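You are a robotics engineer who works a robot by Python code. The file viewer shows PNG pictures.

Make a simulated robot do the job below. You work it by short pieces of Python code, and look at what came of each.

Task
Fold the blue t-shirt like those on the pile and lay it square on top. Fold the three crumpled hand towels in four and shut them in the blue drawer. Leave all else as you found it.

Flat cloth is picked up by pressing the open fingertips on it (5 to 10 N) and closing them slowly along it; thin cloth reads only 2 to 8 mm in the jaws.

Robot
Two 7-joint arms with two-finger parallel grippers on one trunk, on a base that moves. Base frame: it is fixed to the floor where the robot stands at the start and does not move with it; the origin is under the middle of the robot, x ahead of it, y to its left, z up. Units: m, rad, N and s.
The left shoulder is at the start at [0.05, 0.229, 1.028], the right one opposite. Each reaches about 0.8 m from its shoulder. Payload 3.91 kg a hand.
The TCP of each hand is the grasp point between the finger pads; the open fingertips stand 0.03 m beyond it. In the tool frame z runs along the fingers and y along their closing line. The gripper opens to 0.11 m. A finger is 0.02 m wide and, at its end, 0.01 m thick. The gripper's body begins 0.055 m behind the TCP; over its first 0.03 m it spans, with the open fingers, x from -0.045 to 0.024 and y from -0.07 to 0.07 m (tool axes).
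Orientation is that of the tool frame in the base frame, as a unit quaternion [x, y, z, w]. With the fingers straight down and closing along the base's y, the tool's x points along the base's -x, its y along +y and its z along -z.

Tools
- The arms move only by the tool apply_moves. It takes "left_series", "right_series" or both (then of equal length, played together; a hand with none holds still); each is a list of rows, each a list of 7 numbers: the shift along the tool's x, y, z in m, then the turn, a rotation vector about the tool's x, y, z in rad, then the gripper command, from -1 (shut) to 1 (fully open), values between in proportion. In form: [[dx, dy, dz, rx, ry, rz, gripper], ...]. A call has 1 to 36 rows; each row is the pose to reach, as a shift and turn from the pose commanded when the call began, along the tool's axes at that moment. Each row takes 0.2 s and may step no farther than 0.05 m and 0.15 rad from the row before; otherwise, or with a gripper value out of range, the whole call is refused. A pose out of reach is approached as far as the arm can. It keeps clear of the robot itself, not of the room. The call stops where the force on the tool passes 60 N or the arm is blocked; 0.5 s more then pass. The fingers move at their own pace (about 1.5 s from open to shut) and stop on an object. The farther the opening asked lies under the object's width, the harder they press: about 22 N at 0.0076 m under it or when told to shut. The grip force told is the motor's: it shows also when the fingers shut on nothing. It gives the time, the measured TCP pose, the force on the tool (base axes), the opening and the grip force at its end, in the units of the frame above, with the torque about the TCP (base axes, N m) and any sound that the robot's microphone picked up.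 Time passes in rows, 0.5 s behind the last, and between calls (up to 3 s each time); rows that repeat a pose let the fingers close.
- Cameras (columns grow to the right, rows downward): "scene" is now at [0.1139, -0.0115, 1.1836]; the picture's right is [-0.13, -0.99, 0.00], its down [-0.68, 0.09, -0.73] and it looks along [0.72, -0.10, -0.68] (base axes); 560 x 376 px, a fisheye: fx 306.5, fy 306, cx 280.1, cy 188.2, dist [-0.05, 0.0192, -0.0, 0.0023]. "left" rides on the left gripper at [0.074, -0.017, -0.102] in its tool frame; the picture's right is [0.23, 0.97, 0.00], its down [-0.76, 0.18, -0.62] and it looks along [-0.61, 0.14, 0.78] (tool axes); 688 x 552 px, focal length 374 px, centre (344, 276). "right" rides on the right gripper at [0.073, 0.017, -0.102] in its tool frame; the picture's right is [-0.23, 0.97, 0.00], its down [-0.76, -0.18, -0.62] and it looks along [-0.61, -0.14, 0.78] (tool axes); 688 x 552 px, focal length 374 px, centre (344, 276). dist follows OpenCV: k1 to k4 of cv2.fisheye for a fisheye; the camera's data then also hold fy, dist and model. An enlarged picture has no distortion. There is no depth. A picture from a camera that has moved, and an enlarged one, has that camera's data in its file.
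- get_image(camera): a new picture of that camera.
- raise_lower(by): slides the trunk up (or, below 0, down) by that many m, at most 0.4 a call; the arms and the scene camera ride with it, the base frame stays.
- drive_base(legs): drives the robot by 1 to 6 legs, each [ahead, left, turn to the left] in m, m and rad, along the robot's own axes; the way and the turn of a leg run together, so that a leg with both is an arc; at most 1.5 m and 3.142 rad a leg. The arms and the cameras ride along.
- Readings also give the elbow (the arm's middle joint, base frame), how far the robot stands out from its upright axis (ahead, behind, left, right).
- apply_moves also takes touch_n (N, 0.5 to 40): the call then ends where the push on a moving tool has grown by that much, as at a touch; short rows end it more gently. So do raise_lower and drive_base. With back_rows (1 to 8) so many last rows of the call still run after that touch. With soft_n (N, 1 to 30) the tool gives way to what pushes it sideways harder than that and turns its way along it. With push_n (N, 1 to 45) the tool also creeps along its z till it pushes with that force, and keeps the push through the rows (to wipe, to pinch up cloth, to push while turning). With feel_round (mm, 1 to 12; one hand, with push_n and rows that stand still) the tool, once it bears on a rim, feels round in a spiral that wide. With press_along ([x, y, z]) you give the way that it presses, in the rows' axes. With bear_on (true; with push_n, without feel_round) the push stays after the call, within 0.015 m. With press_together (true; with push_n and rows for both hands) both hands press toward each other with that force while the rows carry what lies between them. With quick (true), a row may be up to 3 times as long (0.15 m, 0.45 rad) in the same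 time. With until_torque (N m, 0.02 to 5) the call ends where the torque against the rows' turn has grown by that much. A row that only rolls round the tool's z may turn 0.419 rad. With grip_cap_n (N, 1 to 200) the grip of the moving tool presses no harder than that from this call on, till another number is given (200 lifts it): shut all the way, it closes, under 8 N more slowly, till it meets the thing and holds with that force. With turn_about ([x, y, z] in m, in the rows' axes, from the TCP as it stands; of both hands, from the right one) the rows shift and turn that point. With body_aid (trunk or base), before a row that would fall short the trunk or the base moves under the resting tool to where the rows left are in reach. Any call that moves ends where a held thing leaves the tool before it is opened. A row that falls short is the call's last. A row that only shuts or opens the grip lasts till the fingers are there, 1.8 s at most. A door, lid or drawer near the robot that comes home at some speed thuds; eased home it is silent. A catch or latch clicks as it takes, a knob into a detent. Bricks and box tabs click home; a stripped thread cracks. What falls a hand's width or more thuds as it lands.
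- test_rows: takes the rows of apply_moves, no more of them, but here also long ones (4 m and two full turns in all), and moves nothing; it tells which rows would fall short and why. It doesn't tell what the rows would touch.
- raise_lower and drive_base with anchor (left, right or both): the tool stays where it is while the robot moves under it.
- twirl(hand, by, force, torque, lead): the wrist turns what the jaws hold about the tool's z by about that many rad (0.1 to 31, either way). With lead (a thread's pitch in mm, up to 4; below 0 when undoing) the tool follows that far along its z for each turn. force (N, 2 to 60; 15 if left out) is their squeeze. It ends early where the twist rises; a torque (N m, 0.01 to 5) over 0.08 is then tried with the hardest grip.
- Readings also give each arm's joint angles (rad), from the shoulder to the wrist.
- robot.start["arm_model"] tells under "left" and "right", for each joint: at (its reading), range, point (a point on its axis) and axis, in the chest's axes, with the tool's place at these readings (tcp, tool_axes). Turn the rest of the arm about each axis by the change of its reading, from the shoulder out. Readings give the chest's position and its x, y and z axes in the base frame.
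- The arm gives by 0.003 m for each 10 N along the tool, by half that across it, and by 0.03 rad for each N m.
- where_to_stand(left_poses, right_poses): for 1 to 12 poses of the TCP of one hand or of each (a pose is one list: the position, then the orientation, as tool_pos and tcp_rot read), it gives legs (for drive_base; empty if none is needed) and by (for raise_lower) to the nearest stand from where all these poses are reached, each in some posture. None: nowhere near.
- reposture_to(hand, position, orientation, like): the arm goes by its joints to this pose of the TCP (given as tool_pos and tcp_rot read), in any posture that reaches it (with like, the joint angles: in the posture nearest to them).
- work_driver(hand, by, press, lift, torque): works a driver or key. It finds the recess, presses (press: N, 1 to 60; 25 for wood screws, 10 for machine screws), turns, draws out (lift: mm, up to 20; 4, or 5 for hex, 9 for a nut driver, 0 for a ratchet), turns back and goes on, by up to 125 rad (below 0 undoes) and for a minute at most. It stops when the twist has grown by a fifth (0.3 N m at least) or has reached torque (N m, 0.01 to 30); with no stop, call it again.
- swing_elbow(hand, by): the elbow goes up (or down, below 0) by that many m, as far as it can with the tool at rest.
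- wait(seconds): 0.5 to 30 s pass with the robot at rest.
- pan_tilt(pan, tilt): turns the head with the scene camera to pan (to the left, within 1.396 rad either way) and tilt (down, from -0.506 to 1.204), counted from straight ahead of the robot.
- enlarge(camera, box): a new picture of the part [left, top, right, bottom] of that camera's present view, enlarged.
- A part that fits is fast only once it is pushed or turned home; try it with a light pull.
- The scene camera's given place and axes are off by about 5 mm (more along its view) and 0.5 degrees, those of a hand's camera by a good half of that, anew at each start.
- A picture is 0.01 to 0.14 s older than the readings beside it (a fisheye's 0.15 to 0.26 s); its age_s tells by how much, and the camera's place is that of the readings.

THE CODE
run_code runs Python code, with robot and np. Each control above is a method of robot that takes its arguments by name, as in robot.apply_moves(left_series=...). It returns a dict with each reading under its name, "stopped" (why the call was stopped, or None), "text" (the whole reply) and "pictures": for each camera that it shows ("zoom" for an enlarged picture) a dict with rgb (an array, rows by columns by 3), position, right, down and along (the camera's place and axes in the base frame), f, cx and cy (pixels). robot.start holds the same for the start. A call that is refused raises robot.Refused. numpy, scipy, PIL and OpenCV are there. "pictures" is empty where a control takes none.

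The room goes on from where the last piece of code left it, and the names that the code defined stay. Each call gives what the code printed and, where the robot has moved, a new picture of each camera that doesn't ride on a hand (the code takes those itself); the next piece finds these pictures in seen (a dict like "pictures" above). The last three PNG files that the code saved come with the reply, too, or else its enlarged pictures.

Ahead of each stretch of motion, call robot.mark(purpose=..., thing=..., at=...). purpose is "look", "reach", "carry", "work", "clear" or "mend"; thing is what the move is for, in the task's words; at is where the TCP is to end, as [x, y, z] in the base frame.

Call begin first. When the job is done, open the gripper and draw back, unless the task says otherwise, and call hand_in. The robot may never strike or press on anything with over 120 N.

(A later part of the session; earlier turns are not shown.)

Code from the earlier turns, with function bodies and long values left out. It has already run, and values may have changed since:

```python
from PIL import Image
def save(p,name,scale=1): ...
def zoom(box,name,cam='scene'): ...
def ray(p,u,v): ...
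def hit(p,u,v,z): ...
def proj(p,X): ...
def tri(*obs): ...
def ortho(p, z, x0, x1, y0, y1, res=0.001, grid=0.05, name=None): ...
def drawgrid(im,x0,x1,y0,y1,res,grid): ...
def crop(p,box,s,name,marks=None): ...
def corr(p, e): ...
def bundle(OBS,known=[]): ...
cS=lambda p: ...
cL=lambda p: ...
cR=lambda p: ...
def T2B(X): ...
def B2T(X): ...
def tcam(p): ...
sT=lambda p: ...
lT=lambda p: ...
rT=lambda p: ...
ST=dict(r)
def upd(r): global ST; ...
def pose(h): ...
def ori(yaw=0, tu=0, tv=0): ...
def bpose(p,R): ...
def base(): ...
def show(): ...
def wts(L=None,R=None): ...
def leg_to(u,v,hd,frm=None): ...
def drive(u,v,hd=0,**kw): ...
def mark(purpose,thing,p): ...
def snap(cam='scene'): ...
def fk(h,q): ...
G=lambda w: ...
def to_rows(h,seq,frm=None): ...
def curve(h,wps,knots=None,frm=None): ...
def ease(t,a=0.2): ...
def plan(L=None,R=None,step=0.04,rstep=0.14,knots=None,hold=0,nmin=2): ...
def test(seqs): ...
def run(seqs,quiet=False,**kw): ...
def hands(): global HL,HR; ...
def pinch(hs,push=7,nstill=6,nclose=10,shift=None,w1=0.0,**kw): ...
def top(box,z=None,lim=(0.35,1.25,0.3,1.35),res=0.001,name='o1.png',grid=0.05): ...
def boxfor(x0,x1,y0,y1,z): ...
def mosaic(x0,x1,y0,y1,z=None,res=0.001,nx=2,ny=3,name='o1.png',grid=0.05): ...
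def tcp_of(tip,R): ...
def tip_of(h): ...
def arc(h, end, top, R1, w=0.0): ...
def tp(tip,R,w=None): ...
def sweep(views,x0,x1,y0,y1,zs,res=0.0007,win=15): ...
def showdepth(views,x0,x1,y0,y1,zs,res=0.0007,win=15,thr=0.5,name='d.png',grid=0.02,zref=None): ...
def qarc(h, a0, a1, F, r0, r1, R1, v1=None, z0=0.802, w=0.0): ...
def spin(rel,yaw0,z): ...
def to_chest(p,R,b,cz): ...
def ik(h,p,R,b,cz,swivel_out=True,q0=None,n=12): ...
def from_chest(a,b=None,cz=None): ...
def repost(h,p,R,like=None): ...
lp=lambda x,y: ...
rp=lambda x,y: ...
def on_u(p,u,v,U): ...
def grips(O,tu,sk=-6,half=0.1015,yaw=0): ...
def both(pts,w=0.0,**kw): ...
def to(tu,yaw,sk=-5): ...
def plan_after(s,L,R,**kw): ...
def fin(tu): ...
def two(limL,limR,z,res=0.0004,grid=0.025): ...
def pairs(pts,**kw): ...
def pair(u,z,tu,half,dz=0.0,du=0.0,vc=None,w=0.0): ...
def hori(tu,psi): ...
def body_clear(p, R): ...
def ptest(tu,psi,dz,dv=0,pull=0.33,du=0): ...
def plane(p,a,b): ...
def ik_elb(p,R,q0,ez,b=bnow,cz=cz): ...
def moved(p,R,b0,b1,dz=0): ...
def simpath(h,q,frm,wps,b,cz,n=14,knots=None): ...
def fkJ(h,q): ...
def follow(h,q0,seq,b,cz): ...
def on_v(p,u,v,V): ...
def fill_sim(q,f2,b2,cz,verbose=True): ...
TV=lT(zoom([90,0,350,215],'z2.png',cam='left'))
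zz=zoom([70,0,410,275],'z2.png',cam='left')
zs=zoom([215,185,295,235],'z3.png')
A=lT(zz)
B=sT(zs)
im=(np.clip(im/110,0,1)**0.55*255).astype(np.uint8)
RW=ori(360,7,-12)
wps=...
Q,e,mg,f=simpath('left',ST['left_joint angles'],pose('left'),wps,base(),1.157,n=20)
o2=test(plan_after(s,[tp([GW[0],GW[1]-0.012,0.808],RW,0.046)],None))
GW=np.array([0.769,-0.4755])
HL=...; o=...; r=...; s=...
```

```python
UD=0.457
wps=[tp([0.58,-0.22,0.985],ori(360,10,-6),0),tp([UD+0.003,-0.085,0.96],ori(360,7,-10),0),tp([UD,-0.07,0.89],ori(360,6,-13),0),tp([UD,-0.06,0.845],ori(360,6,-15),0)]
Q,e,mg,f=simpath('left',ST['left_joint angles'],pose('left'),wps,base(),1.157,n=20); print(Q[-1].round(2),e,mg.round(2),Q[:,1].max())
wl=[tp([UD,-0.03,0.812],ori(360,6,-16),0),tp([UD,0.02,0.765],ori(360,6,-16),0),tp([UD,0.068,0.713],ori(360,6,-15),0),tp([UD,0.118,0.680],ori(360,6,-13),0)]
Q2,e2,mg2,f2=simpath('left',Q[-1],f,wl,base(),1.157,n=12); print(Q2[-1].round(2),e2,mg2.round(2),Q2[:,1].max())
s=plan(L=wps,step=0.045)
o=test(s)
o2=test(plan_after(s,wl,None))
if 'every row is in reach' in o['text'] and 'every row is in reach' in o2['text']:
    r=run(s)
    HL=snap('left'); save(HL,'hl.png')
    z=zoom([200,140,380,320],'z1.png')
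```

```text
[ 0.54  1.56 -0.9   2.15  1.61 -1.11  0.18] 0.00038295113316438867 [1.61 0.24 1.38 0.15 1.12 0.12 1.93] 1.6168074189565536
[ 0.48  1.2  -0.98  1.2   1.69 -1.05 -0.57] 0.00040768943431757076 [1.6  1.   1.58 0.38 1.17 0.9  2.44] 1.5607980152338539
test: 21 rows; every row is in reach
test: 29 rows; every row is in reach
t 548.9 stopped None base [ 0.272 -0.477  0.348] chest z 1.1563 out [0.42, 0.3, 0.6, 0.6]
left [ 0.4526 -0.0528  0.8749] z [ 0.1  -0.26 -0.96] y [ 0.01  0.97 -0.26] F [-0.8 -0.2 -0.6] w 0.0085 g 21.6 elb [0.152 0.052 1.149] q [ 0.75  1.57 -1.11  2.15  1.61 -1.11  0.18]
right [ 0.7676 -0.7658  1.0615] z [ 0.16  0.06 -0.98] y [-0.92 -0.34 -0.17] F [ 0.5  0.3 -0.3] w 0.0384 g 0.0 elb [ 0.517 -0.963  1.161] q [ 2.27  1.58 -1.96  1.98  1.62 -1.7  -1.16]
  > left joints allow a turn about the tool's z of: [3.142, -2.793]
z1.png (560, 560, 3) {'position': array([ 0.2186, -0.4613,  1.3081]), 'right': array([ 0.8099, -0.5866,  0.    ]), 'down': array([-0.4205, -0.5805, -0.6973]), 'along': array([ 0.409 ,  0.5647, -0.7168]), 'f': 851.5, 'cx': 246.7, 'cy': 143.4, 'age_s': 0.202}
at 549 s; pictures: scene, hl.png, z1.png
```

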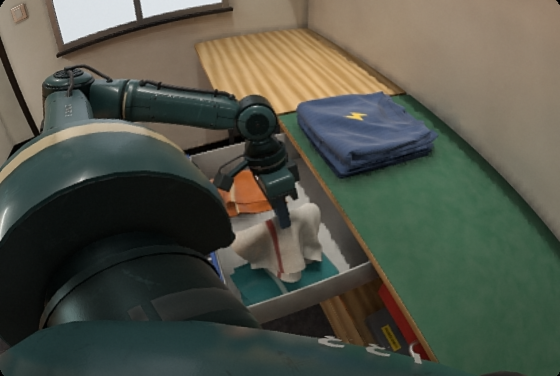

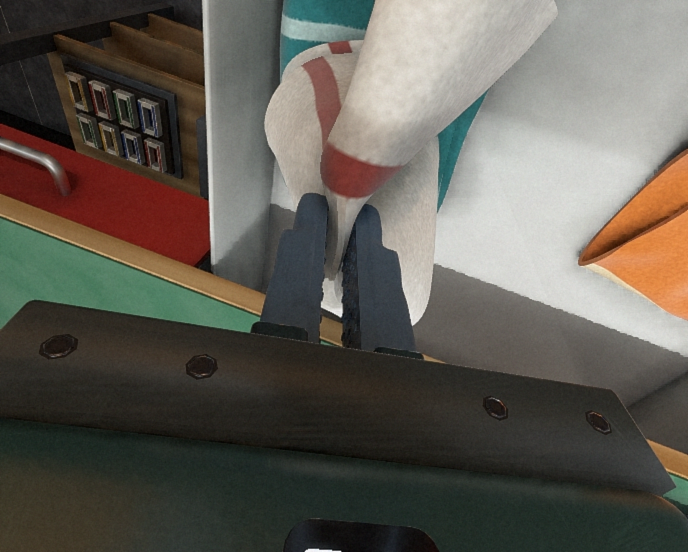

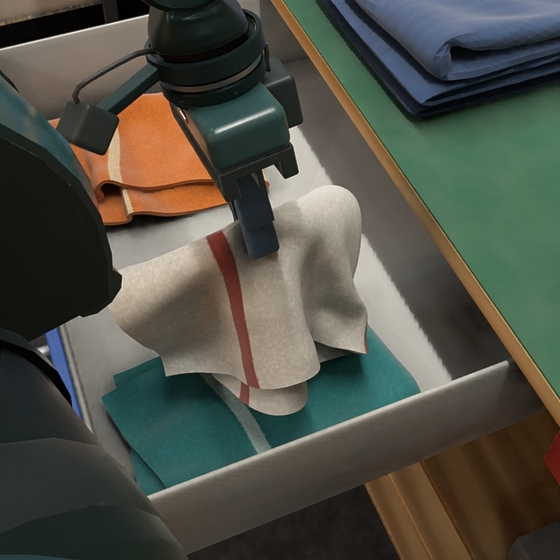

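```python
wl=[tp([UD,-0.03,0.812],ori(360,6,-16),0),tp([UD,0.02,0.765],ori(360,6,-16),0),tp([UD,0.068,0.713],ori(360,6,-15),0),tp([UD,0.112,0.680],ori(360,6,-13),0)]
s=plan(L=wl,step=0.022)
r=run(s)
HL=snap('left'); save(HL,'hl.png')
z=zoom([200,140,380,320],'z1.png')
```

```text
t 552.7 stopped None base [ 0.272 -0.477  0.348] chest z 1.157 out [0.43, 0.3, 0.6, 0.6]
left [0.4541 0.1188 0.7095] z [ 0.11 -0.23 -0.97] y [ 0.02  0.97 -0.23] F [-0.5 -0.5  0.8] w 0.0085 g 20.9 elb [0.214 0.05  1.065] q [ 0.65  1.23 -1.23  1.21  1.8  -0.98 -0.57]
right [ 0.7675 -0.7659  1.0614] z [ 0.16  0.06 -0.98] y [-0.92 -0.34 -0.17] F [ 0.5  0.3 -0.1] w 0.0384 g 0.0 elb [ 0.517 -0.963  1.162] q [ 2.27  1.58 -1.96  1.98  1.62 -1.7  -1.16]
  > left joints allow a turn about the tool's z of: [2.443, -3.491]
z1.png (560, 560, 3) {'position': array([ 0.2185, -0.4614,  1.3086]), 'right': array([ 0.8099, -0.5866,  0.    ]), 'down': array([-0.4204, -0.5805, -0.6974]), 'along': array([ 0.4091,  0.5648, -0.7167]), 'f': 851.5, 'cx': 246.7, 'cy': 143.4, 'age_s': 0.226}
at 553 s; pictures: scene, hl.png, z1.png
```

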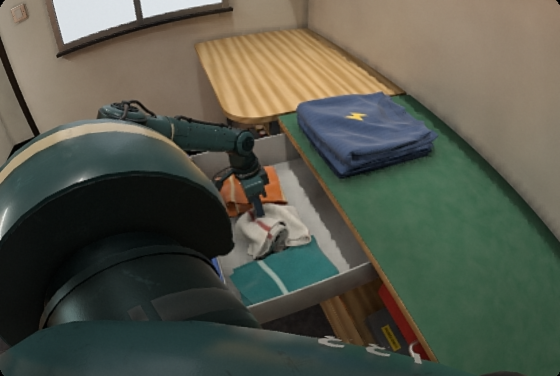

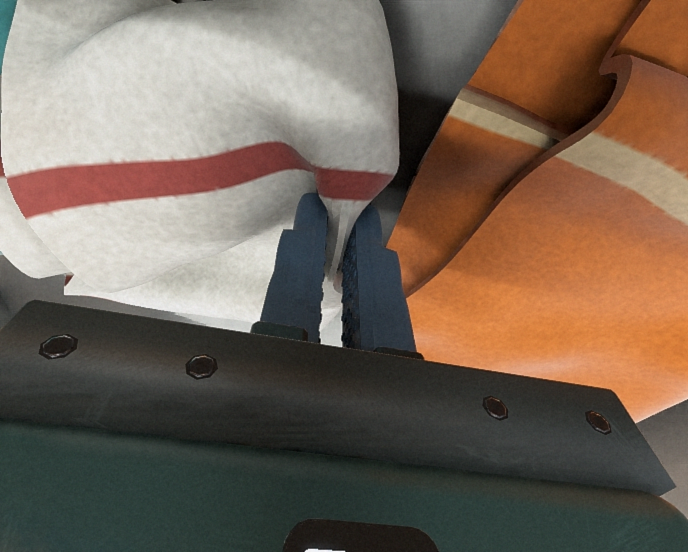

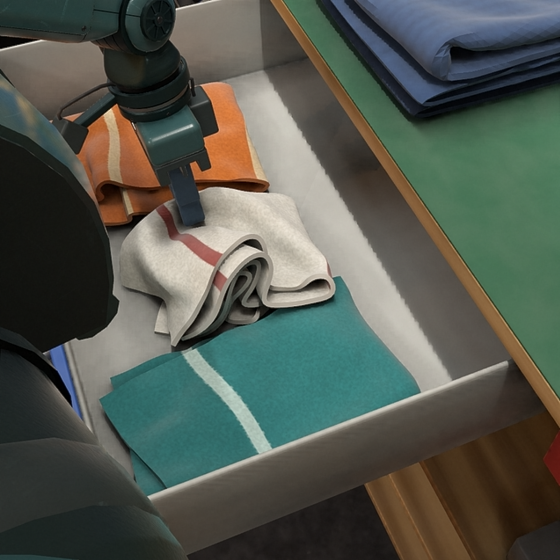

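```python
zz=zoom([228,190,322,270],'z2.png')
b_=ortho(sT(zz),0.668,0.32,0.60,-0.06,0.22,res=0.0004,grid=0.025,name='o2.png')
za=zoom([0,0,420,336],'z3.png',cam='left')
```

```text
z2.png (560, 560, 3) {'position': array([ 0.2185, -0.4614,  1.3086]), 'right': array([ 0.8099, -0.5866,  0.    ]), 'down': array([-0.4204, -0.5805, -0.6974]), 'along': array([ 0.4091,  0.5648, -0.7167]), 'f': 1758.0, 'cx': 310.8, 'cy': 30.4, 'age_s': 0.226}
z3.png (552, 688, 3) {'position': array([0.3893, 0.0269, 0.8049]), 'right': array([ 0.0359,  0.9683, -0.2472]), 'down': array([0.753 , 0.1364, 0.6438]), 'along': array([ 0.6571, -0.2092, -0.7242]), 'f': 613.5, 'cx': 563.5, 'cy': 452.1, 'age_s': 0.092}
at 553 s; pictures: z2.png, o2.png, z3.png
```

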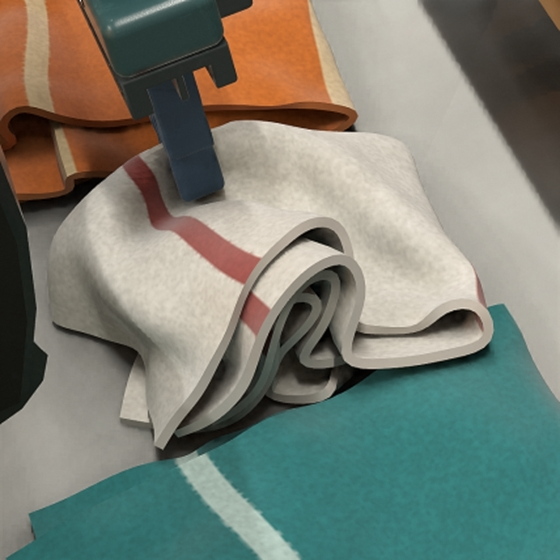

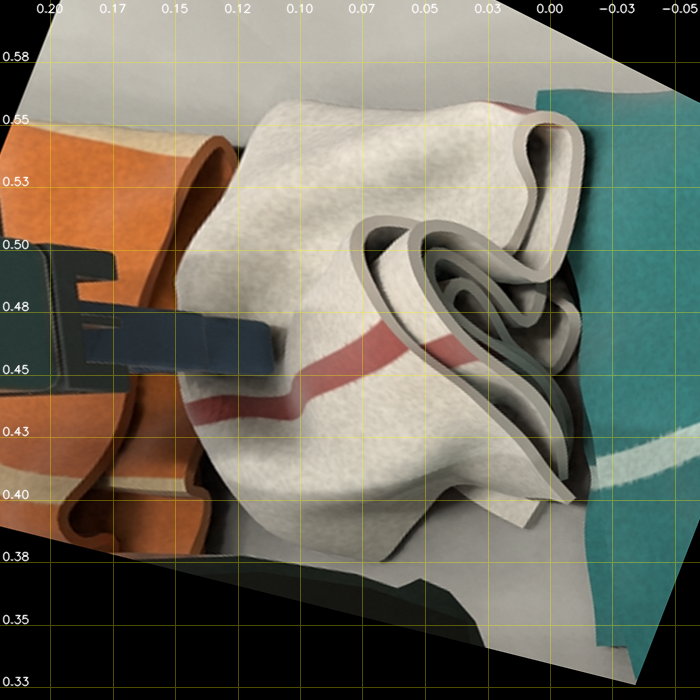

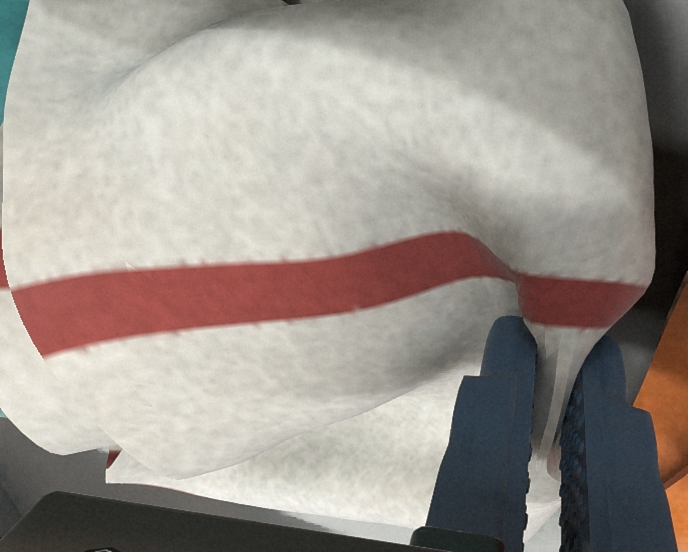

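```python
mark('mend','white hand towel',[0.46,-0.215,0.89])
w1=[tp([UD,0.075,0.77],ori(360,5,-12),0),tp([UD,0.03,0.89],ori(360,4,-12),0),tp([0.46,-0.03,0.945],ori(360,3,-13),0)]
w2=[tp([0.463,-0.15,0.95],ori(360,1,-16),0),tp([0.463,-0.22,0.935],ori(360,0,-18),0),tp([0.46,-0.222,0.86],ori(360,0,-18),0)]
w3=[tp([UD,-0.15,0.845],ori(360,2,-18),0),tp([UD,-0.135,0.795],ori(360,4,-20),0)]
w4=[tp([UD,-0.08,0.745],ori(360,5,-20),0),tp([UD,-0.03,0.705],ori(360,6,-16),0),tp([UD,-0.005,0.697],ori(360,6,-13),0)]
q=ST['left_joint angles'];f=pose('left')
for w in (w1,w2,w3,w4):
    Q,e,mg,f=simpath('left',q,f,w,base(),1.157,n=12);q=Q[-1]; print(q.round(2),round(e,4),mg.round(2),Q[:,1].max().round(2))
s=plan(L=w1,step=0.035)
o=test(s); o2=test(plan_after(plan_after(plan_after(s,w2,None),w3,None),w4,None))
if 'every row is in reach' in o['text']:
    r=run(s)
    HL=snap('left'); save(HL,'hl.png')
    z=zoom([200,110,380,290],'z1.png')
```

```text
[ 0.98  1.59 -0.97  2.11  1.79 -1.48  0.17] 0.0002 [1.8  0.96 1.33 0.4  1.07 0.53 2.46] 1.61
[ 0.83  1.18 -1.15  2.42  1.41 -1.36  0.81] 0.0004 [1.95 0.98 1.42 0.05 1.07 0.49 2.13] 1.58
[ 0.68  1.4  -1.2   2.19  1.46 -1.04  0.36] 0.0004 [1.83 1.15 1.36 0.1  1.36 0.66 2.21] 1.42
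[ 0.58  1.34 -1.26  1.73  1.5  -0.86 -0.06] 0.0004 [1.73 1.16 1.31 0.33 1.32 0.98 2.66] 1.4
test: 12 rows; every row is in reach
test: 33 rows; every row is in reach
t 556.5 stopped None base [ 0.272 -0.477  0.348] chest z 1.1569 out [0.42, 0.3, 0.6, 0.6]
left [ 0.459  -0.0241  0.973 ] z [ 0.05 -0.22 -0.98] y [ 0.    0.98 -0.22] F [-0.7  0.  -0.8] w 0.0085 g 21.4 elb [0.151 0.052 1.158] q [ 0.93  1.58 -0.92  2.1   1.78 -1.48  0.18]
right [ 0.7675 -0.7658  1.0615] z [ 0.16  0.06 -0.98] y [-0.92 -0.34 -0.17] F [ 0.3  0.4 -0.2] w 0.0384 g 0.1 elb [ 0.517 -0.963  1.162] q [ 2.27  1.58 -1.96  1.98  1.62 -1.7  -1.16]
  > left joints allow a turn about the tool's z of: [3.142, -2.793]
z1.png (560, 560, 3) {'position': array([ 0.2186, -0.4612,  1.3086]), 'right': array([ 0.8099, -0.5866,  0.    ]), 'down': array([-0.4205, -0.5805, -0.6973]), 'along': array([ 0.409 ,  0.5647, -0.7168]), 'f': 879.0, 'cx': 246.6, 'cy': 240.5, 'age_s': 0.213}
at 557 s; pictures: scene, hl.png, z1.png
```

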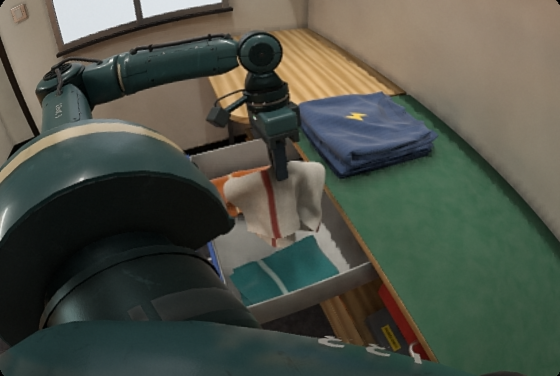

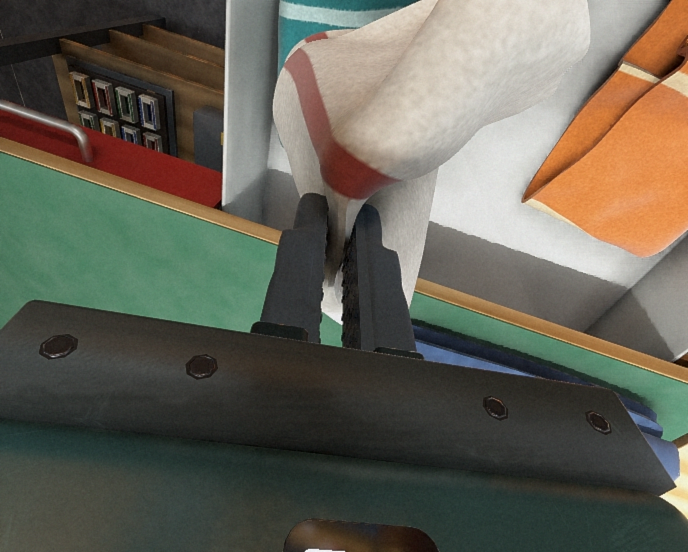

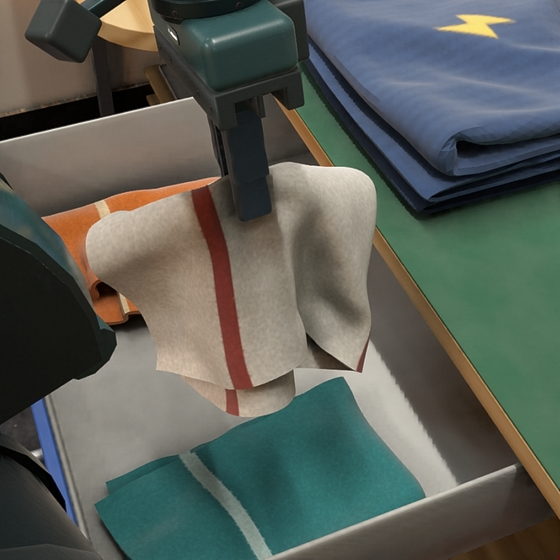

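```python
w2=[tp([0.464,-0.15,0.948],ori(364,1,-17),0),tp([0.468,-0.235,0.93],ori(368,0,-20),0),tp([0.464,-0.24,0.86],ori(368,0,-20),0)]
Q,e,mg,f=simpath('left',ST['left_joint angles'],pose('left'),w2,base(),1.157,n=12); print(Q[-1].round(2),round(e,4),mg.round(2))
s=plan(L=w2,step=0.035)
o=test(s)
if 'every row is in reach' in o['text']:
    r=run(s)
    HL=snap('left'); save(HL,'hl.png')
    z=zoom([230,190,410,370],'z1.png')
```

```text
[ 0.79  1.13 -1.12  2.42  1.4  -1.36  0.98] 0.0005 [1.94 0.99 1.45 0.06 1.07 0.5  1.97]
test: 13 rows; every row is in reach
t 563.8 stopped None base [ 0.272 -0.477  0.348] chest z 1.1573 out [0.42, 0.3, 0.56, 0.6]
left [ 0.4644 -0.2302  0.8891] z [ 0.   -0.35 -0.94] y [-0.14  0.93 -0.34] F [-0.6  0.  -0.7] w 0.0085 g 21.2 elb [0.253 0.049 1.063] q [ 0.82  1.13 -1.14  2.41  1.41 -1.35  0.97]
right [ 0.7676 -0.7658  1.0615] z [ 0.16  0.06 -0.98] y [-0.92 -0.34 -0.17] F [0.4 0.1 0.1] w 0.0384 g 0.0 elb [ 0.517 -0.963  1.162] q [ 2.27  1.58 -1.96  1.98  1.62 -1.7  -1.16]
  > left joints allow a turn about the tool's z of: [3.84, -1.92]
z1.png (560, 560, 3) {'position': array([ 0.2186, -0.4613,  1.3089]), 'right': array([ 0.8099, -0.5866,  0.    ]), 'down': array([-0.4205, -0.5805, -0.6973]), 'along': array([ 0.409 ,  0.5647, -0.7168]), 'f': 750.1, 'cx': 150.6, 'cy': -4.6, 'age_s': 0.21}
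at 564 s; pictures: scene, hl.png, z1.png
```

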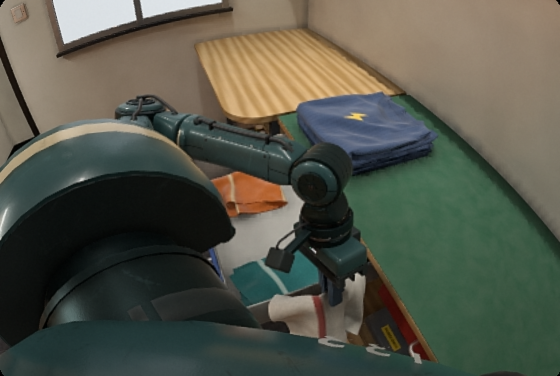

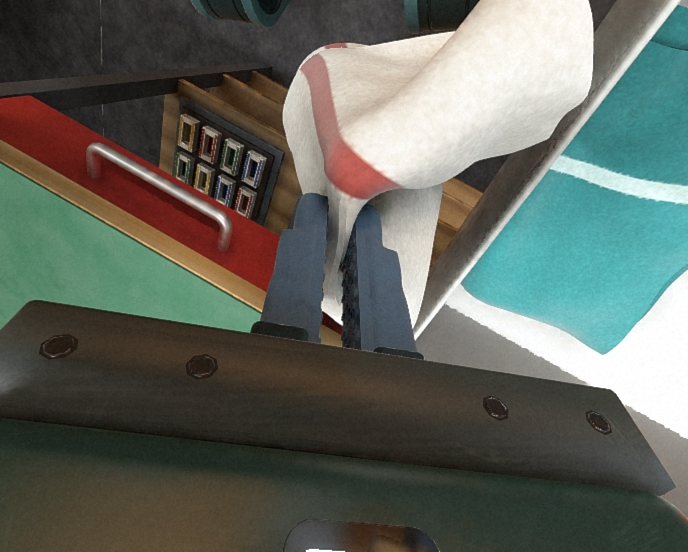

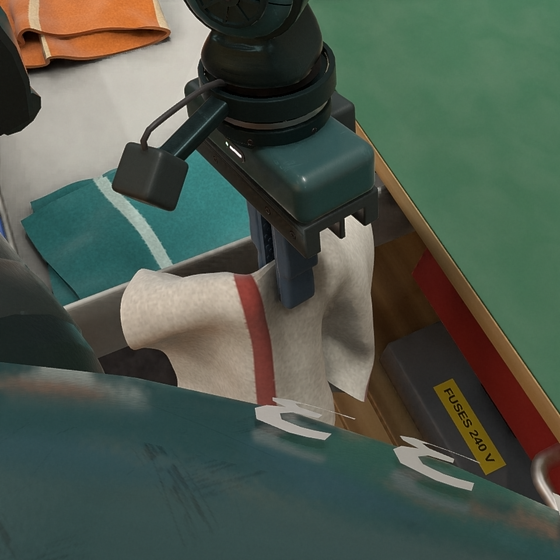

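```python
w3=[tp([0.460,-0.185,0.832],ori(365,2,-20),0),tp([UD,-0.158,0.802],ori(362,4,-20),0),tp([UD,-0.14,0.792],ori(360,4,-20),0)]
s=plan(L=w3,step=0.018)
o=test(s)
if 'every row is in reach' in o['text']:
    r=run(s)
    HL=snap('left'); save(HL,'hl.png')
    z=zoom([220,190,400,370],'z1.png')
```

```text
test: 9 rows; every row is in reach
t 566.7 stopped None base [ 0.272 -0.477  0.348] chest z 1.1573 out [0.42, 0.3, 0.6, 0.6]
left [ 0.4546 -0.1299  0.8205] z [ 0.06 -0.34 -0.94] y [ 0.01  0.94 -0.34] F [-0.7 -0.6 -0.2] w 0.0085 g 21.2 elb [0.185 0.054 1.1  ] q [ 0.65  1.38 -1.18  2.19  1.44 -1.04  0.37]
right [ 0.7675 -0.7659  1.0615] z [ 0.16  0.06 -0.98] y [-0.92 -0.34 -0.17] F [0.4 0.4 0. ] w 0.0384 g 0.1 elb [ 0.517 -0.963  1.162] q [ 2.27  1.58 -1.96  1.98  1.62 -1.7  -1.16]
  > left joints allow a turn about the tool's z of: [3.316, -2.618]
z1.png (560, 560, 3) {'position': array([ 0.2186, -0.4613,  1.3089]), 'right': array([ 0.8099, -0.5866,  0.    ]), 'down': array([-0.4205, -0.5805, -0.6973]), 'along': array([ 0.409 ,  0.5648, -0.7168]), 'f': 760.6, 'cx': 181.9, 'cy': -4.6, 'age_s': 0.207}
at 567 s; pictures: scene, hl.png, z1.png
```

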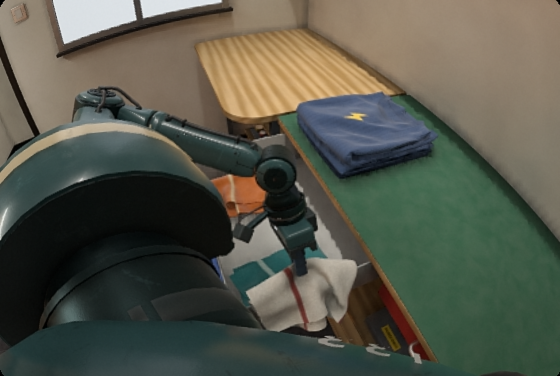

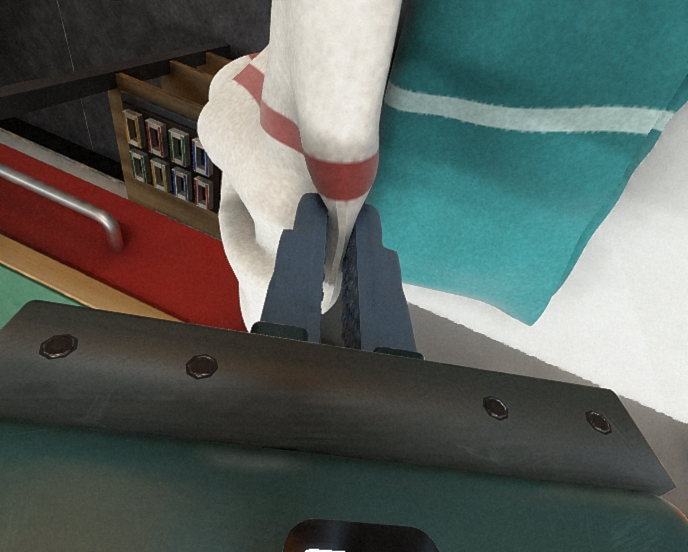

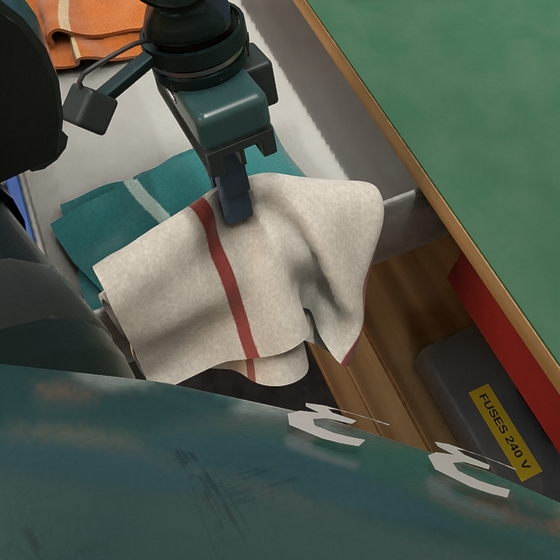

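```python
w=[tp([0.452,-0.118,0.768],ori(366,5,-20),0),tp([0.450,-0.105,0.745],ori(368,6,-20),0)]
s=plan(L=w,step=0.014)
o=test(s)
if 'every row is in reach' in o['text']:
    r=run(s)
    HL=snap('left'); save(HL,'hl.png')
    z=zoom([225,200,385,360],'z1.png')
```

```text
test: 6 rows; every row is in reach
t 569.4 stopped None base [ 0.272 -0.477  0.348] chest z 1.1572 out [0.42, 0.3, 0.6, 0.6]
left [ 0.4459 -0.095   0.7729] z [ 0.1  -0.34 -0.94] y [-0.11  0.93 -0.35] F [-0.7 -0.2 -0.2] w 0.0085 g 21.4 elb [0.178 0.053 1.098] q [ 0.56  1.39 -1.21  2.04  1.45 -0.89  0.33]
right [ 0.7676 -0.7658  1.0615] z [ 0.16  0.06 -0.98] y [-0.92 -0.34 -0.17] F [0.4 0.3 0. ] w 0.0384 g 0.0 elb [ 0.517 -0.963  1.162] q [ 2.27  1.58 -1.96  1.98  1.62 -1.7  -1.16]
  > left joints allow a turn about the tool's z of: [3.316, -2.618]
z1.png (560, 560, 3) {'position': array([ 0.2186, -0.4612,  1.3089]), 'right': array([ 0.8099, -0.5866,  0.    ]), 'down': array([-0.4205, -0.5805, -0.6973]), 'along': array([ 0.409 ,  0.5647, -0.7168]), 'f': 878.4, 'cx': 190.1, 'cy': -34.3, 'age_s': 0.226}
at 570 s; pictures: scene, hl.png, z1.png
```

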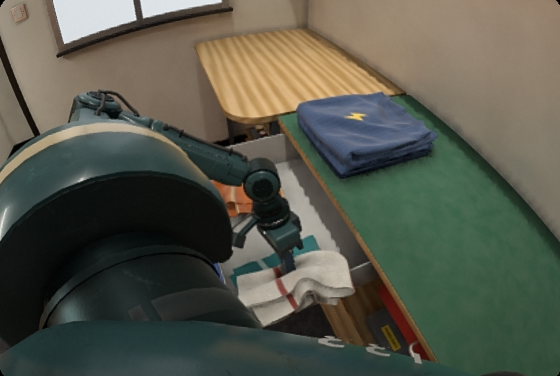

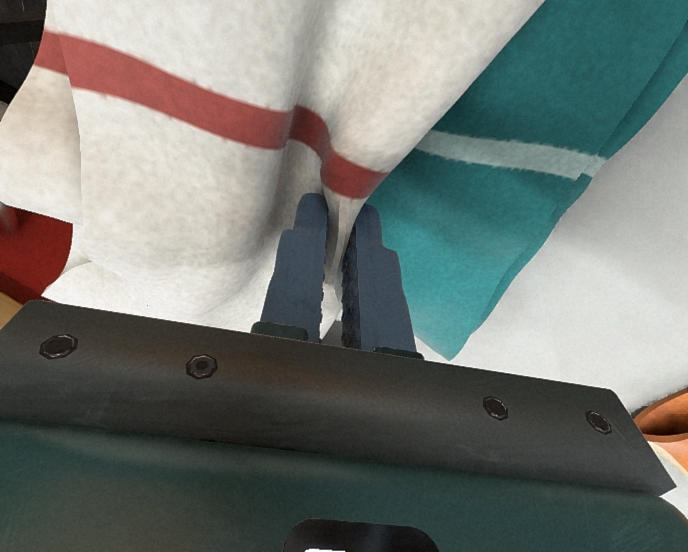

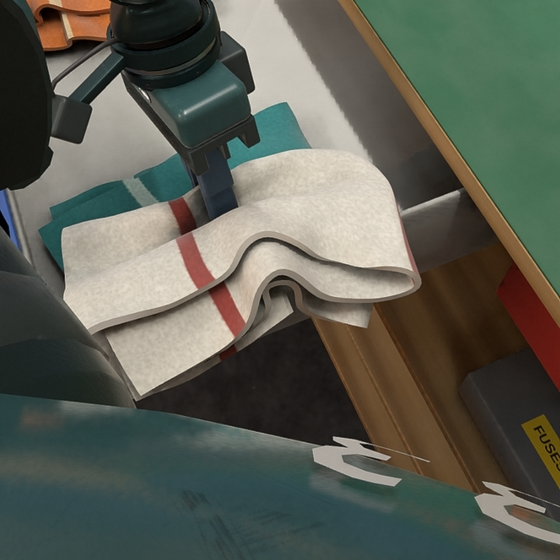

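```python
mark('carry','white hand towel',[0.455,0.0,0.728])
w=[tp([0.452,-0.075,0.716],ori(366,6,-20),0),tp([0.454,-0.04,0.703],ori(363,6,-17),0),tp([0.455,-0.006,0.699],ori(360,6,-14),0)]
s=plan(L=w,step=0.016)
o=test(s)
if 'every row is in reach' in o['text']:
    r=run(s)
    HL=snap('left'); save(HL,'hl.png')
    z=zoom([210,185,370,345],'z1.png')
```

```text
test: 9 rows; every row is in reach
t 572.3 stopped None base [ 0.272 -0.477  0.348] chest z 1.1573 out [0.42, 0.3, 0.59, 0.6]
left [0.4521 0.0017 0.7276] z [ 0.1  -0.24 -0.96] y [ 0.01  0.97 -0.25] F [-0.7 -0.6 -0.5] w 0.0084 g 21.2 elb [0.187 0.051 1.084] q [ 0.54  1.34 -1.2   1.71  1.54 -0.87 -0.09]
right [ 0.7676 -0.7659  1.0615] z [ 0.16  0.06 -0.98] y [-0.92 -0.34 -0.17] F [0.4 0.4 0.1] w 0.0384 g 0.0 elb [ 0.517 -0.963  1.162] q [ 2.27  1.58 -1.96  1.98  1.62 -1.7  -1.16]
  > left joints allow a turn about the tool's z of: [2.793, -2.967]
z1.png (560, 560, 3) {'position': array([ 0.2186, -0.4613,  1.3089]), 'right': array([ 0.8099, -0.5866,  0.    ]), 'down': array([-0.4205, -0.5805, -0.6973]), 'along': array([ 0.409 ,  0.5647, -0.7168]), 'f': 927.1, 'cx': 243.3, 'cy': 9.7, 'age_s': 0.219}
at 573 s; pictures: scene, hl.png, z1.png
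```

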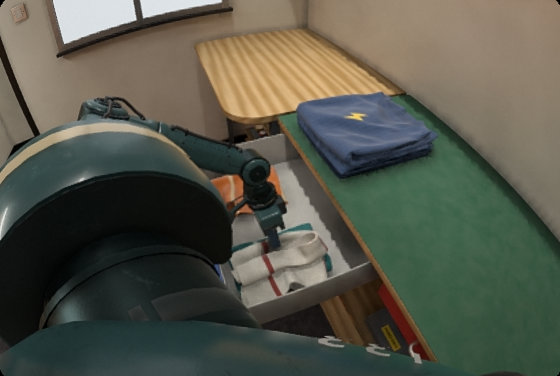

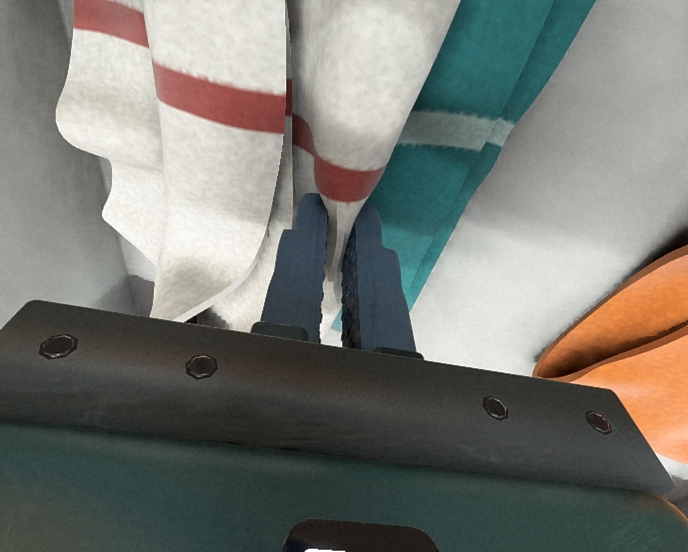

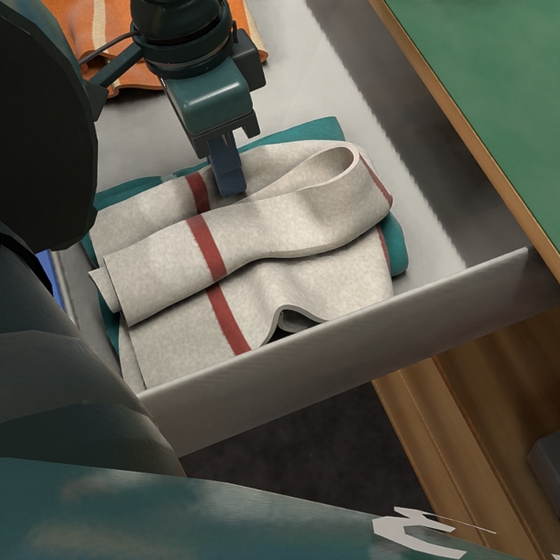

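```python
mark('mend','white hand towel',[0.455,-0.045,0.785])
w=[tp([0.455,-0.03,0.725],ori(360,6,-14),0),tp([0.455,-0.055,0.757],ori(360,6,-14),0)]
s=plan(L=w,step=0.016)
r=run(s)
HL=snap('left'); save(HL,'hl.png')
z=zoom([210,185,370,345],'z1.png')
```

```text
t 574.6 stopped None base [ 0.272 -0.477  0.348] chest z 1.1572 out [0.42, 0.3, 0.6, 0.6]
left [ 0.4525 -0.0484  0.786 ] z [ 0.11 -0.24 -0.96] y [ 0.01  0.97 -0.24] F [-0.7  0.  -0.9] w 0.0084 g 20.6 elb [0.172 0.053 1.11 ] q [ 0.57  1.43 -1.16  2.    1.44 -0.95  0.15]
right [ 0.7676 -0.7658  1.0615] z [ 0.16  0.06 -0.98] y [-0.92 -0.34 -0.17] F [0.6 0.2 0.1] w 0.0384 g 0.0 elb [ 0.517 -0.963  1.162] q [ 2.27  1.58 -1.96  1.98  1.62 -1.7  -1.16]
  > left joints allow a turn about the tool's z of: [3.142, -2.793]
z1.png (560, 560, 3) {'position': array([ 0.2186, -0.4612,  1.3089]), 'right': array([ 0.8099, -0.5866,  0.    ]), 'down': array([-0.4205, -0.5805, -0.6973]), 'along': array([ 0.409 ,  0.5647, -0.7168]), 'f': 927.1, 'cx': 243.3, 'cy': 9.7, 'age_s': 0.208}
at 575 s; pictures: scene, hl.png, z1.png
```

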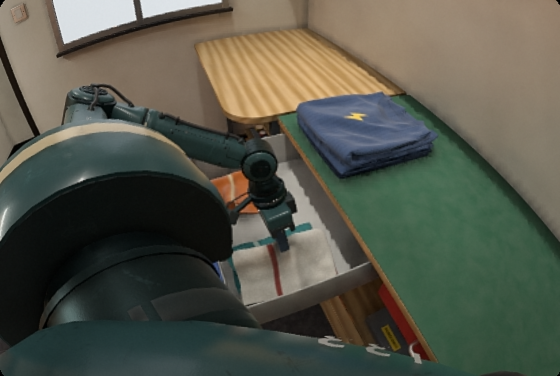

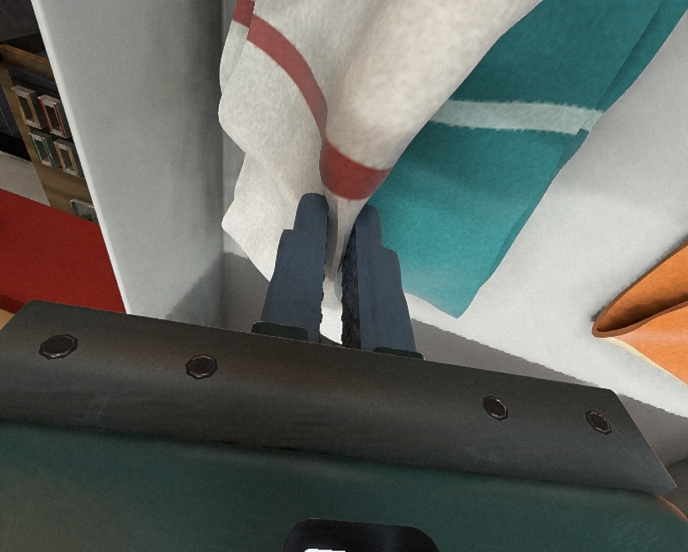

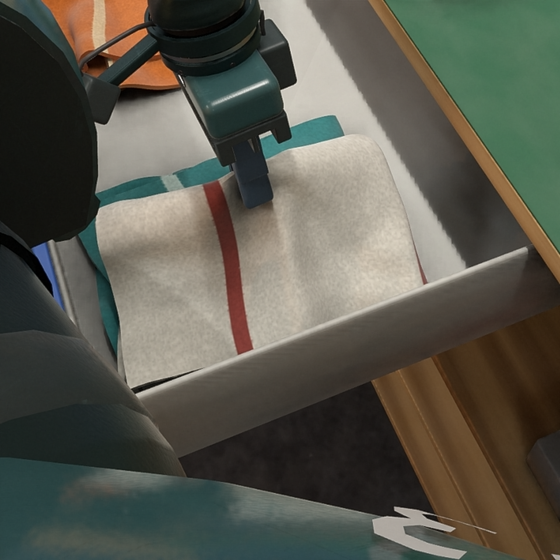

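```python
mark('carry','white hand towel',[0.455,0.005,0.726])
w=[tp([0.455,-0.028,0.725],ori(360,6,-14),0),tp([0.455,0.004,0.697],ori(360,6,-14),0)]
s=plan(L=w,step=0.018)
r=run(s,quiet=True)
HL=snap('left'); save(HL,'hl0.png')
t1=tip_of('left');R1=pose('left')[1]
mark('clear','white hand towel',[0.42,0.0,0.90])
s={'left':[tp(t1+[0,0.001*k,0.002*k],R1,0.036) for k in (1,2,3)]}
s=plan_after(s,[tp(t1+[0,0.012,0.06],ori(360,6,-12),0.036),tp([0.41,0.03,0.875],ori(352,8,-8),0.036)],None,step=0.04)
o=test(s)
if 'every row is in reach' in o['text']:
    r=run(s)
    HL=snap('left'); save(HL,'hl.png')
    z=zoom([210,185,370,345],'z1.png')
```

```text
test: 9 rows; every row is in reach
t 578.9 stopped None base [ 0.272 -0.477  0.348] chest z 1.1572 out [0.42, 0.3, 0.59, 0.6]
left [0.4054 0.0339 0.9048] z [ 0.14 -0.14 -0.98] y [ 0.14  0.98 -0.12] F [-0.5 -0.2 -0.3] w 0.0364 g 0.1 elb [0.104 0.029 1.207] q [ 0.74  1.82 -1.1   2.08  1.73 -1.05 -0.25]
right [ 0.7675 -0.7658  1.0615] z [ 0.16  0.06 -0.98] y [-0.92 -0.34 -0.17] F [0.4 0.3 0.1] w 0.0384 g 0.1 elb [ 0.517 -0.963  1.162] q [ 2.27  1.58 -1.96  1.98  1.62 -1.7  -1.16]
  > left joints allow a turn about the tool's z of: [2.618, -3.142]
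z1.png (560, 560, 3) {'position': array([ 0.2186, -0.4612,  1.3088]), 'right': array([ 0.8099, -0.5866,  0.    ]), 'down': array([-0.4205, -0.5806, -0.6973]), 'along': array([ 0.409 ,  0.5647, -0.7168]), 'f': 927.1, 'cx': 243.3, 'cy': 9.7, 'age_s': 0.232}
at 579 s; pictures: scene, hl0.png, hl.png, z1.png
```

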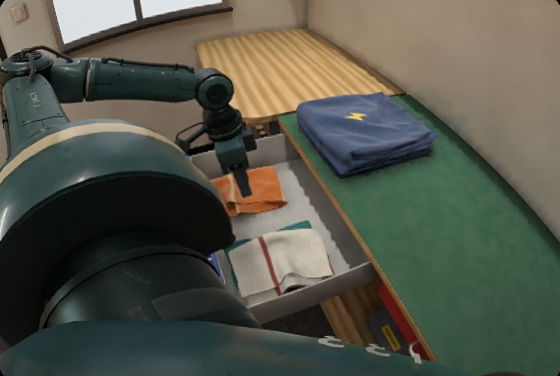

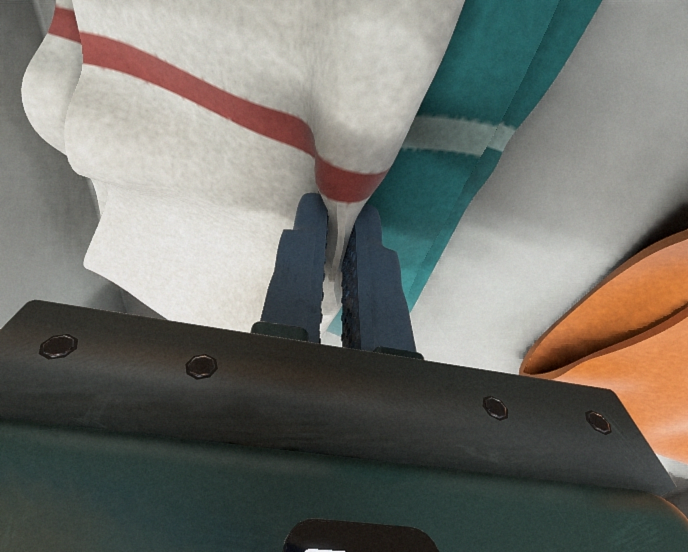

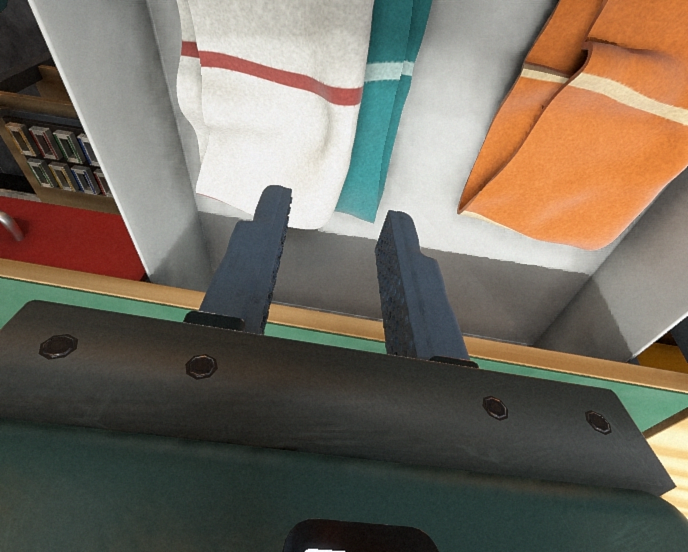

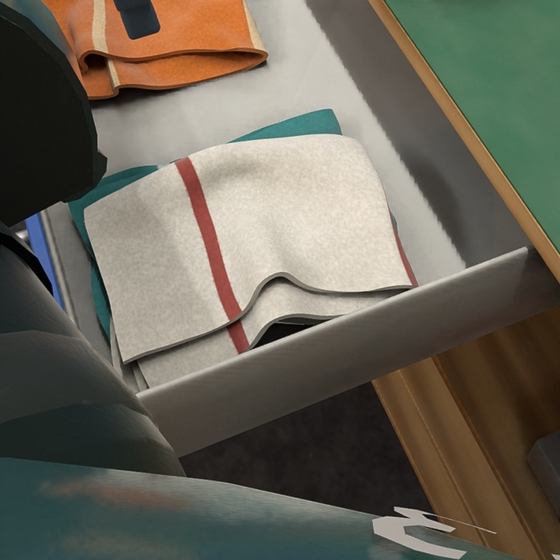

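```python
B=sT(z)
zz=zoom([140,0,460,256],'z2.png',cam='left');A=lT(zz)
print('top stripe edge',tri((HL,200,60),(B,234,317)))
print('stripe spine',tri((HL,359,96),(B,183,160)))
print('far open corner',tri((HL,197,194),(B,416,287)))
print('teal far corner',tri((HL,374,221),(B,331,109)))
print('hump',[on_v(B,282,274,V) for V in (-0.115,-0.125,-0.135)])
a=ortho(B,0.69,0.30,0.62,-0.18,0.14,res=0.0005,grid=0.025); b_=ortho(HL,0.69,0.30,0.62,-0.18,0.14,res=0.0005,grid=0.025)
Image.fromarray(np.hstack([a,b_])).save('o1.png')
```

```text
z2.png (552, 688, 3) {'position': array([ 0.3169, -0.0412,  0.9965]), 'right': array([ 0.1681,  0.9744, -0.149 ]), 'down': array([ 0.7078, -0.0141,  0.7063]), 'along': array([ 0.6861, -0.2242, -0.6921]), 'f': 805.3, 'cx': 438.6, 'cy': 593.4, 'age_s': 0.097}
top stripe edge (array([ 0.4218, -0.1051,  0.6855]), [0.0017, 0.0017])
stripe spine (array([0.4272, 0.0249, 0.7004]), [0.0027, 0.0027])
far open corner (array([ 0.5518, -0.1331,  0.6873]), [0.0024, 0.0024])
teal far corner (array([0.5723, 0.0544, 0.6608]), [0.0038, 0.0038])
hump [array([ 0.4545, -0.115 ,  0.7442]), array([ 0.4498, -0.125 ,  0.7645]), array([ 0.445 , -0.135 ,  0.7849])]
at 579 s; pictures: z2.png, o1.png
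```

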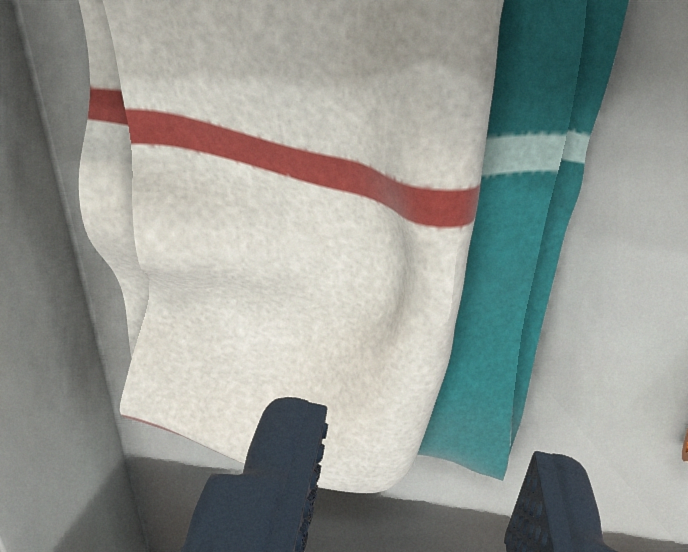

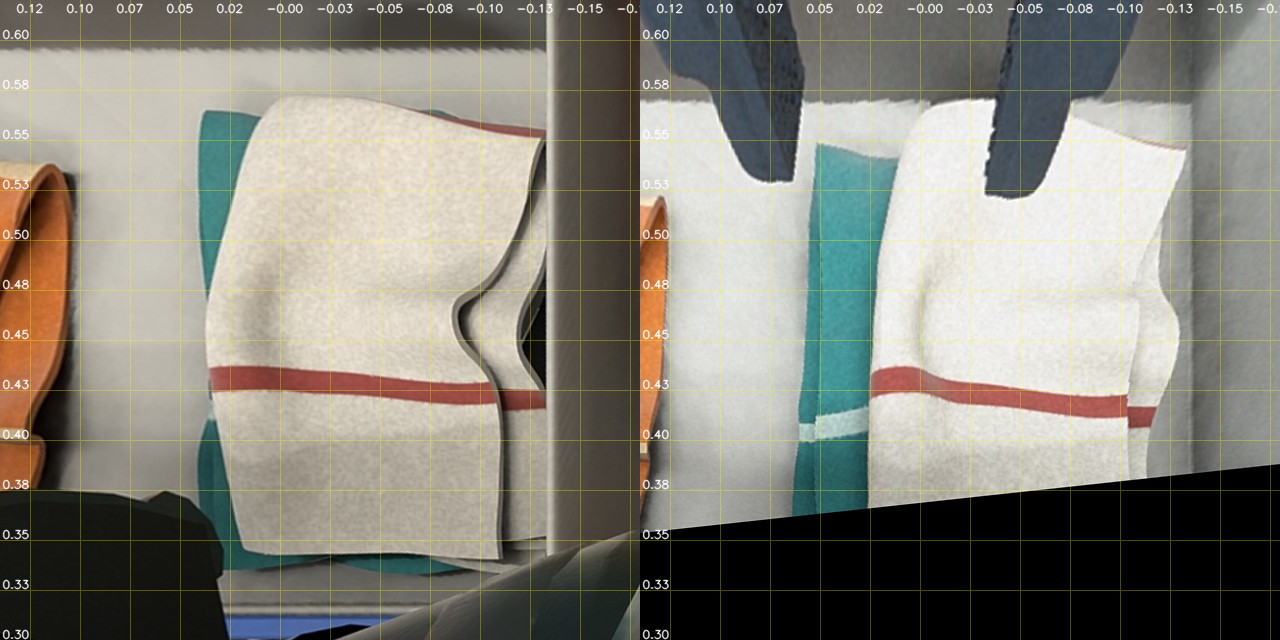

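```python
print('before: spine',[hit(TV,*px,0.665).round(3) for px in [(46,5),(85,180),(125,335),(165,412)]])
print('before: open',[hit(TV,*px,0.668).round(3) for px in [(535,5),(596,10),(527,518)]])
print('flap picture: teal far spine corner',[hit(B,*px,0.665).round(3) for px in [(405,268),(395,275),(392,222)]])
print('now: open',[hit(A,*px,0.668).round(3) for px in [(563,147),(588,147),(503,477)]])
zn=zoom([222,235,272,312],'z1.png')
zf=zoom([295,212,350,287],'z3.png')
```

```text
before: spine [array([ 0.45 , -0.163,  0.665]), array([ 0.496, -0.16 ,  0.665]), array([ 0.544, -0.154,  0.665]), array([ 0.57 , -0.143,  0.665])]
before: open [array([ 0.414, -0.018,  0.668]), array([ 0.411, -0.003,  0.668]), array([ 0.56 , -0.001,  0.668])]
flap picture: teal far spine corner [array([ 0.562, -0.106,  0.665]), array([ 0.552, -0.108,  0.665]), array([ 0.572, -0.066,  0.665])]
now: open [array([0.411, 0.053, 0.668]), array([0.41 , 0.062, 0.668]), array([0.564, 0.053, 0.668])]
z1.png (560, 560, 3) {'position': array([ 0.2186, -0.4612,  1.3088]), 'right': array([ 0.8099, -0.5866,  0.    ]), 'down': array([-0.4205, -0.5806, -0.6973]), 'along': array([ 0.409 ,  0.5647, -0.7168]), 'f': 1970.8, 'cx': 508.8, 'cy': -304.0, 'age_s': 0.232}
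z3.png (560, 560, 3) {'position': array([ 0.2186, -0.4612,  1.3088]), 'right': array([ 0.8099, -0.5866,  0.    ]), 'down': array([-0.4205, -0.5806, -0.6973]), 'along': array([ 0.409 ,  0.5647, -0.7168]), 'f': 2089.0, 'cx': -24.5, 'cy': -160.7, 'age_s': 0.232}
at 579 s; pictures: z1.png, z3.png
```

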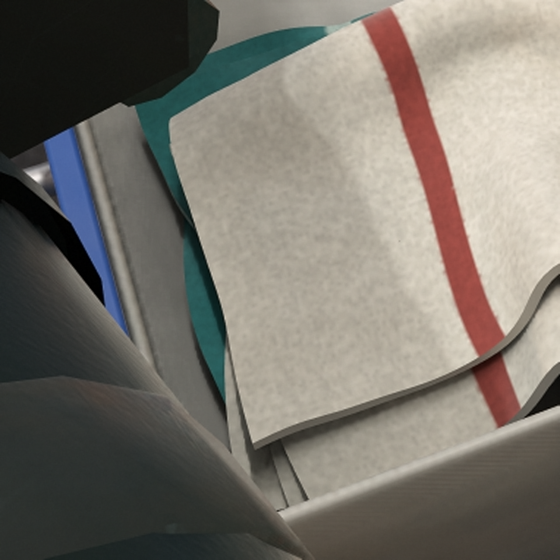

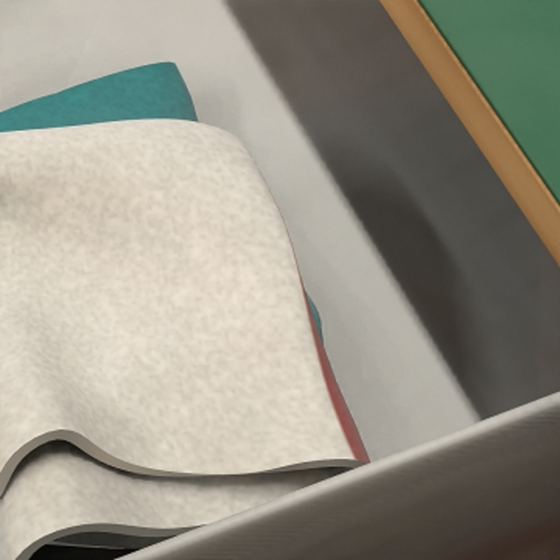

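```python
N=sT(zn);F=sT(zf)
print('near',[hit(N,*px,0.662).round(3) for px in [(137,107),(190,225),(184,260),(200,360),(222,405),(225,45),(300,27)]])
print('far',[hit(F,*px,0.665).round(3) for px in [(175,63),(198,120),(303,288),(320,320),(322,340)]])
# candidate look pose over the far end
wps=[tp([0.55,-0.01,0.885],ori(358,0,-4),0.036),tp([0.655,-0.055,0.87],ori(360,-8,0),0.036)]
Q,e,mg,f=simpath('left',ST['left_joint angles'],pose('left'),wps,base(),1.157,n=12); print(Q[-1].round(2),round(e,4),mg.round(2))
print(f[0]+f[1]@[0.074,-0.017,-0.102])
```

```text
near [array([0.336, 0.046, 0.662]), array([ 0.343, -0.01 ,  0.662]), array([ 0.337, -0.022,  0.662]), array([ 0.333, -0.061,  0.662]), array([ 0.335, -0.08 ,  0.662]), array([0.375, 0.061, 0.662]), array([0.405, 0.059, 0.662])]
far [array([0.575, 0.054, 0.665]), array([0.572, 0.026, 0.665]), array([ 0.575, -0.054,  0.665]), array([ 0.574, -0.068,  0.665]), array([ 0.571, -0.076,  0.665])]
[ 1.12  0.69 -1.07  1.42  1.24 -1.84  0.28] 0.0002 [1.85 0.76 1.48 0.43 1.15 0.17 2.72]
[ 0.60009101 -0.072       1.01101419]
at 579 s; pictures: none, as the robot has not moved
```

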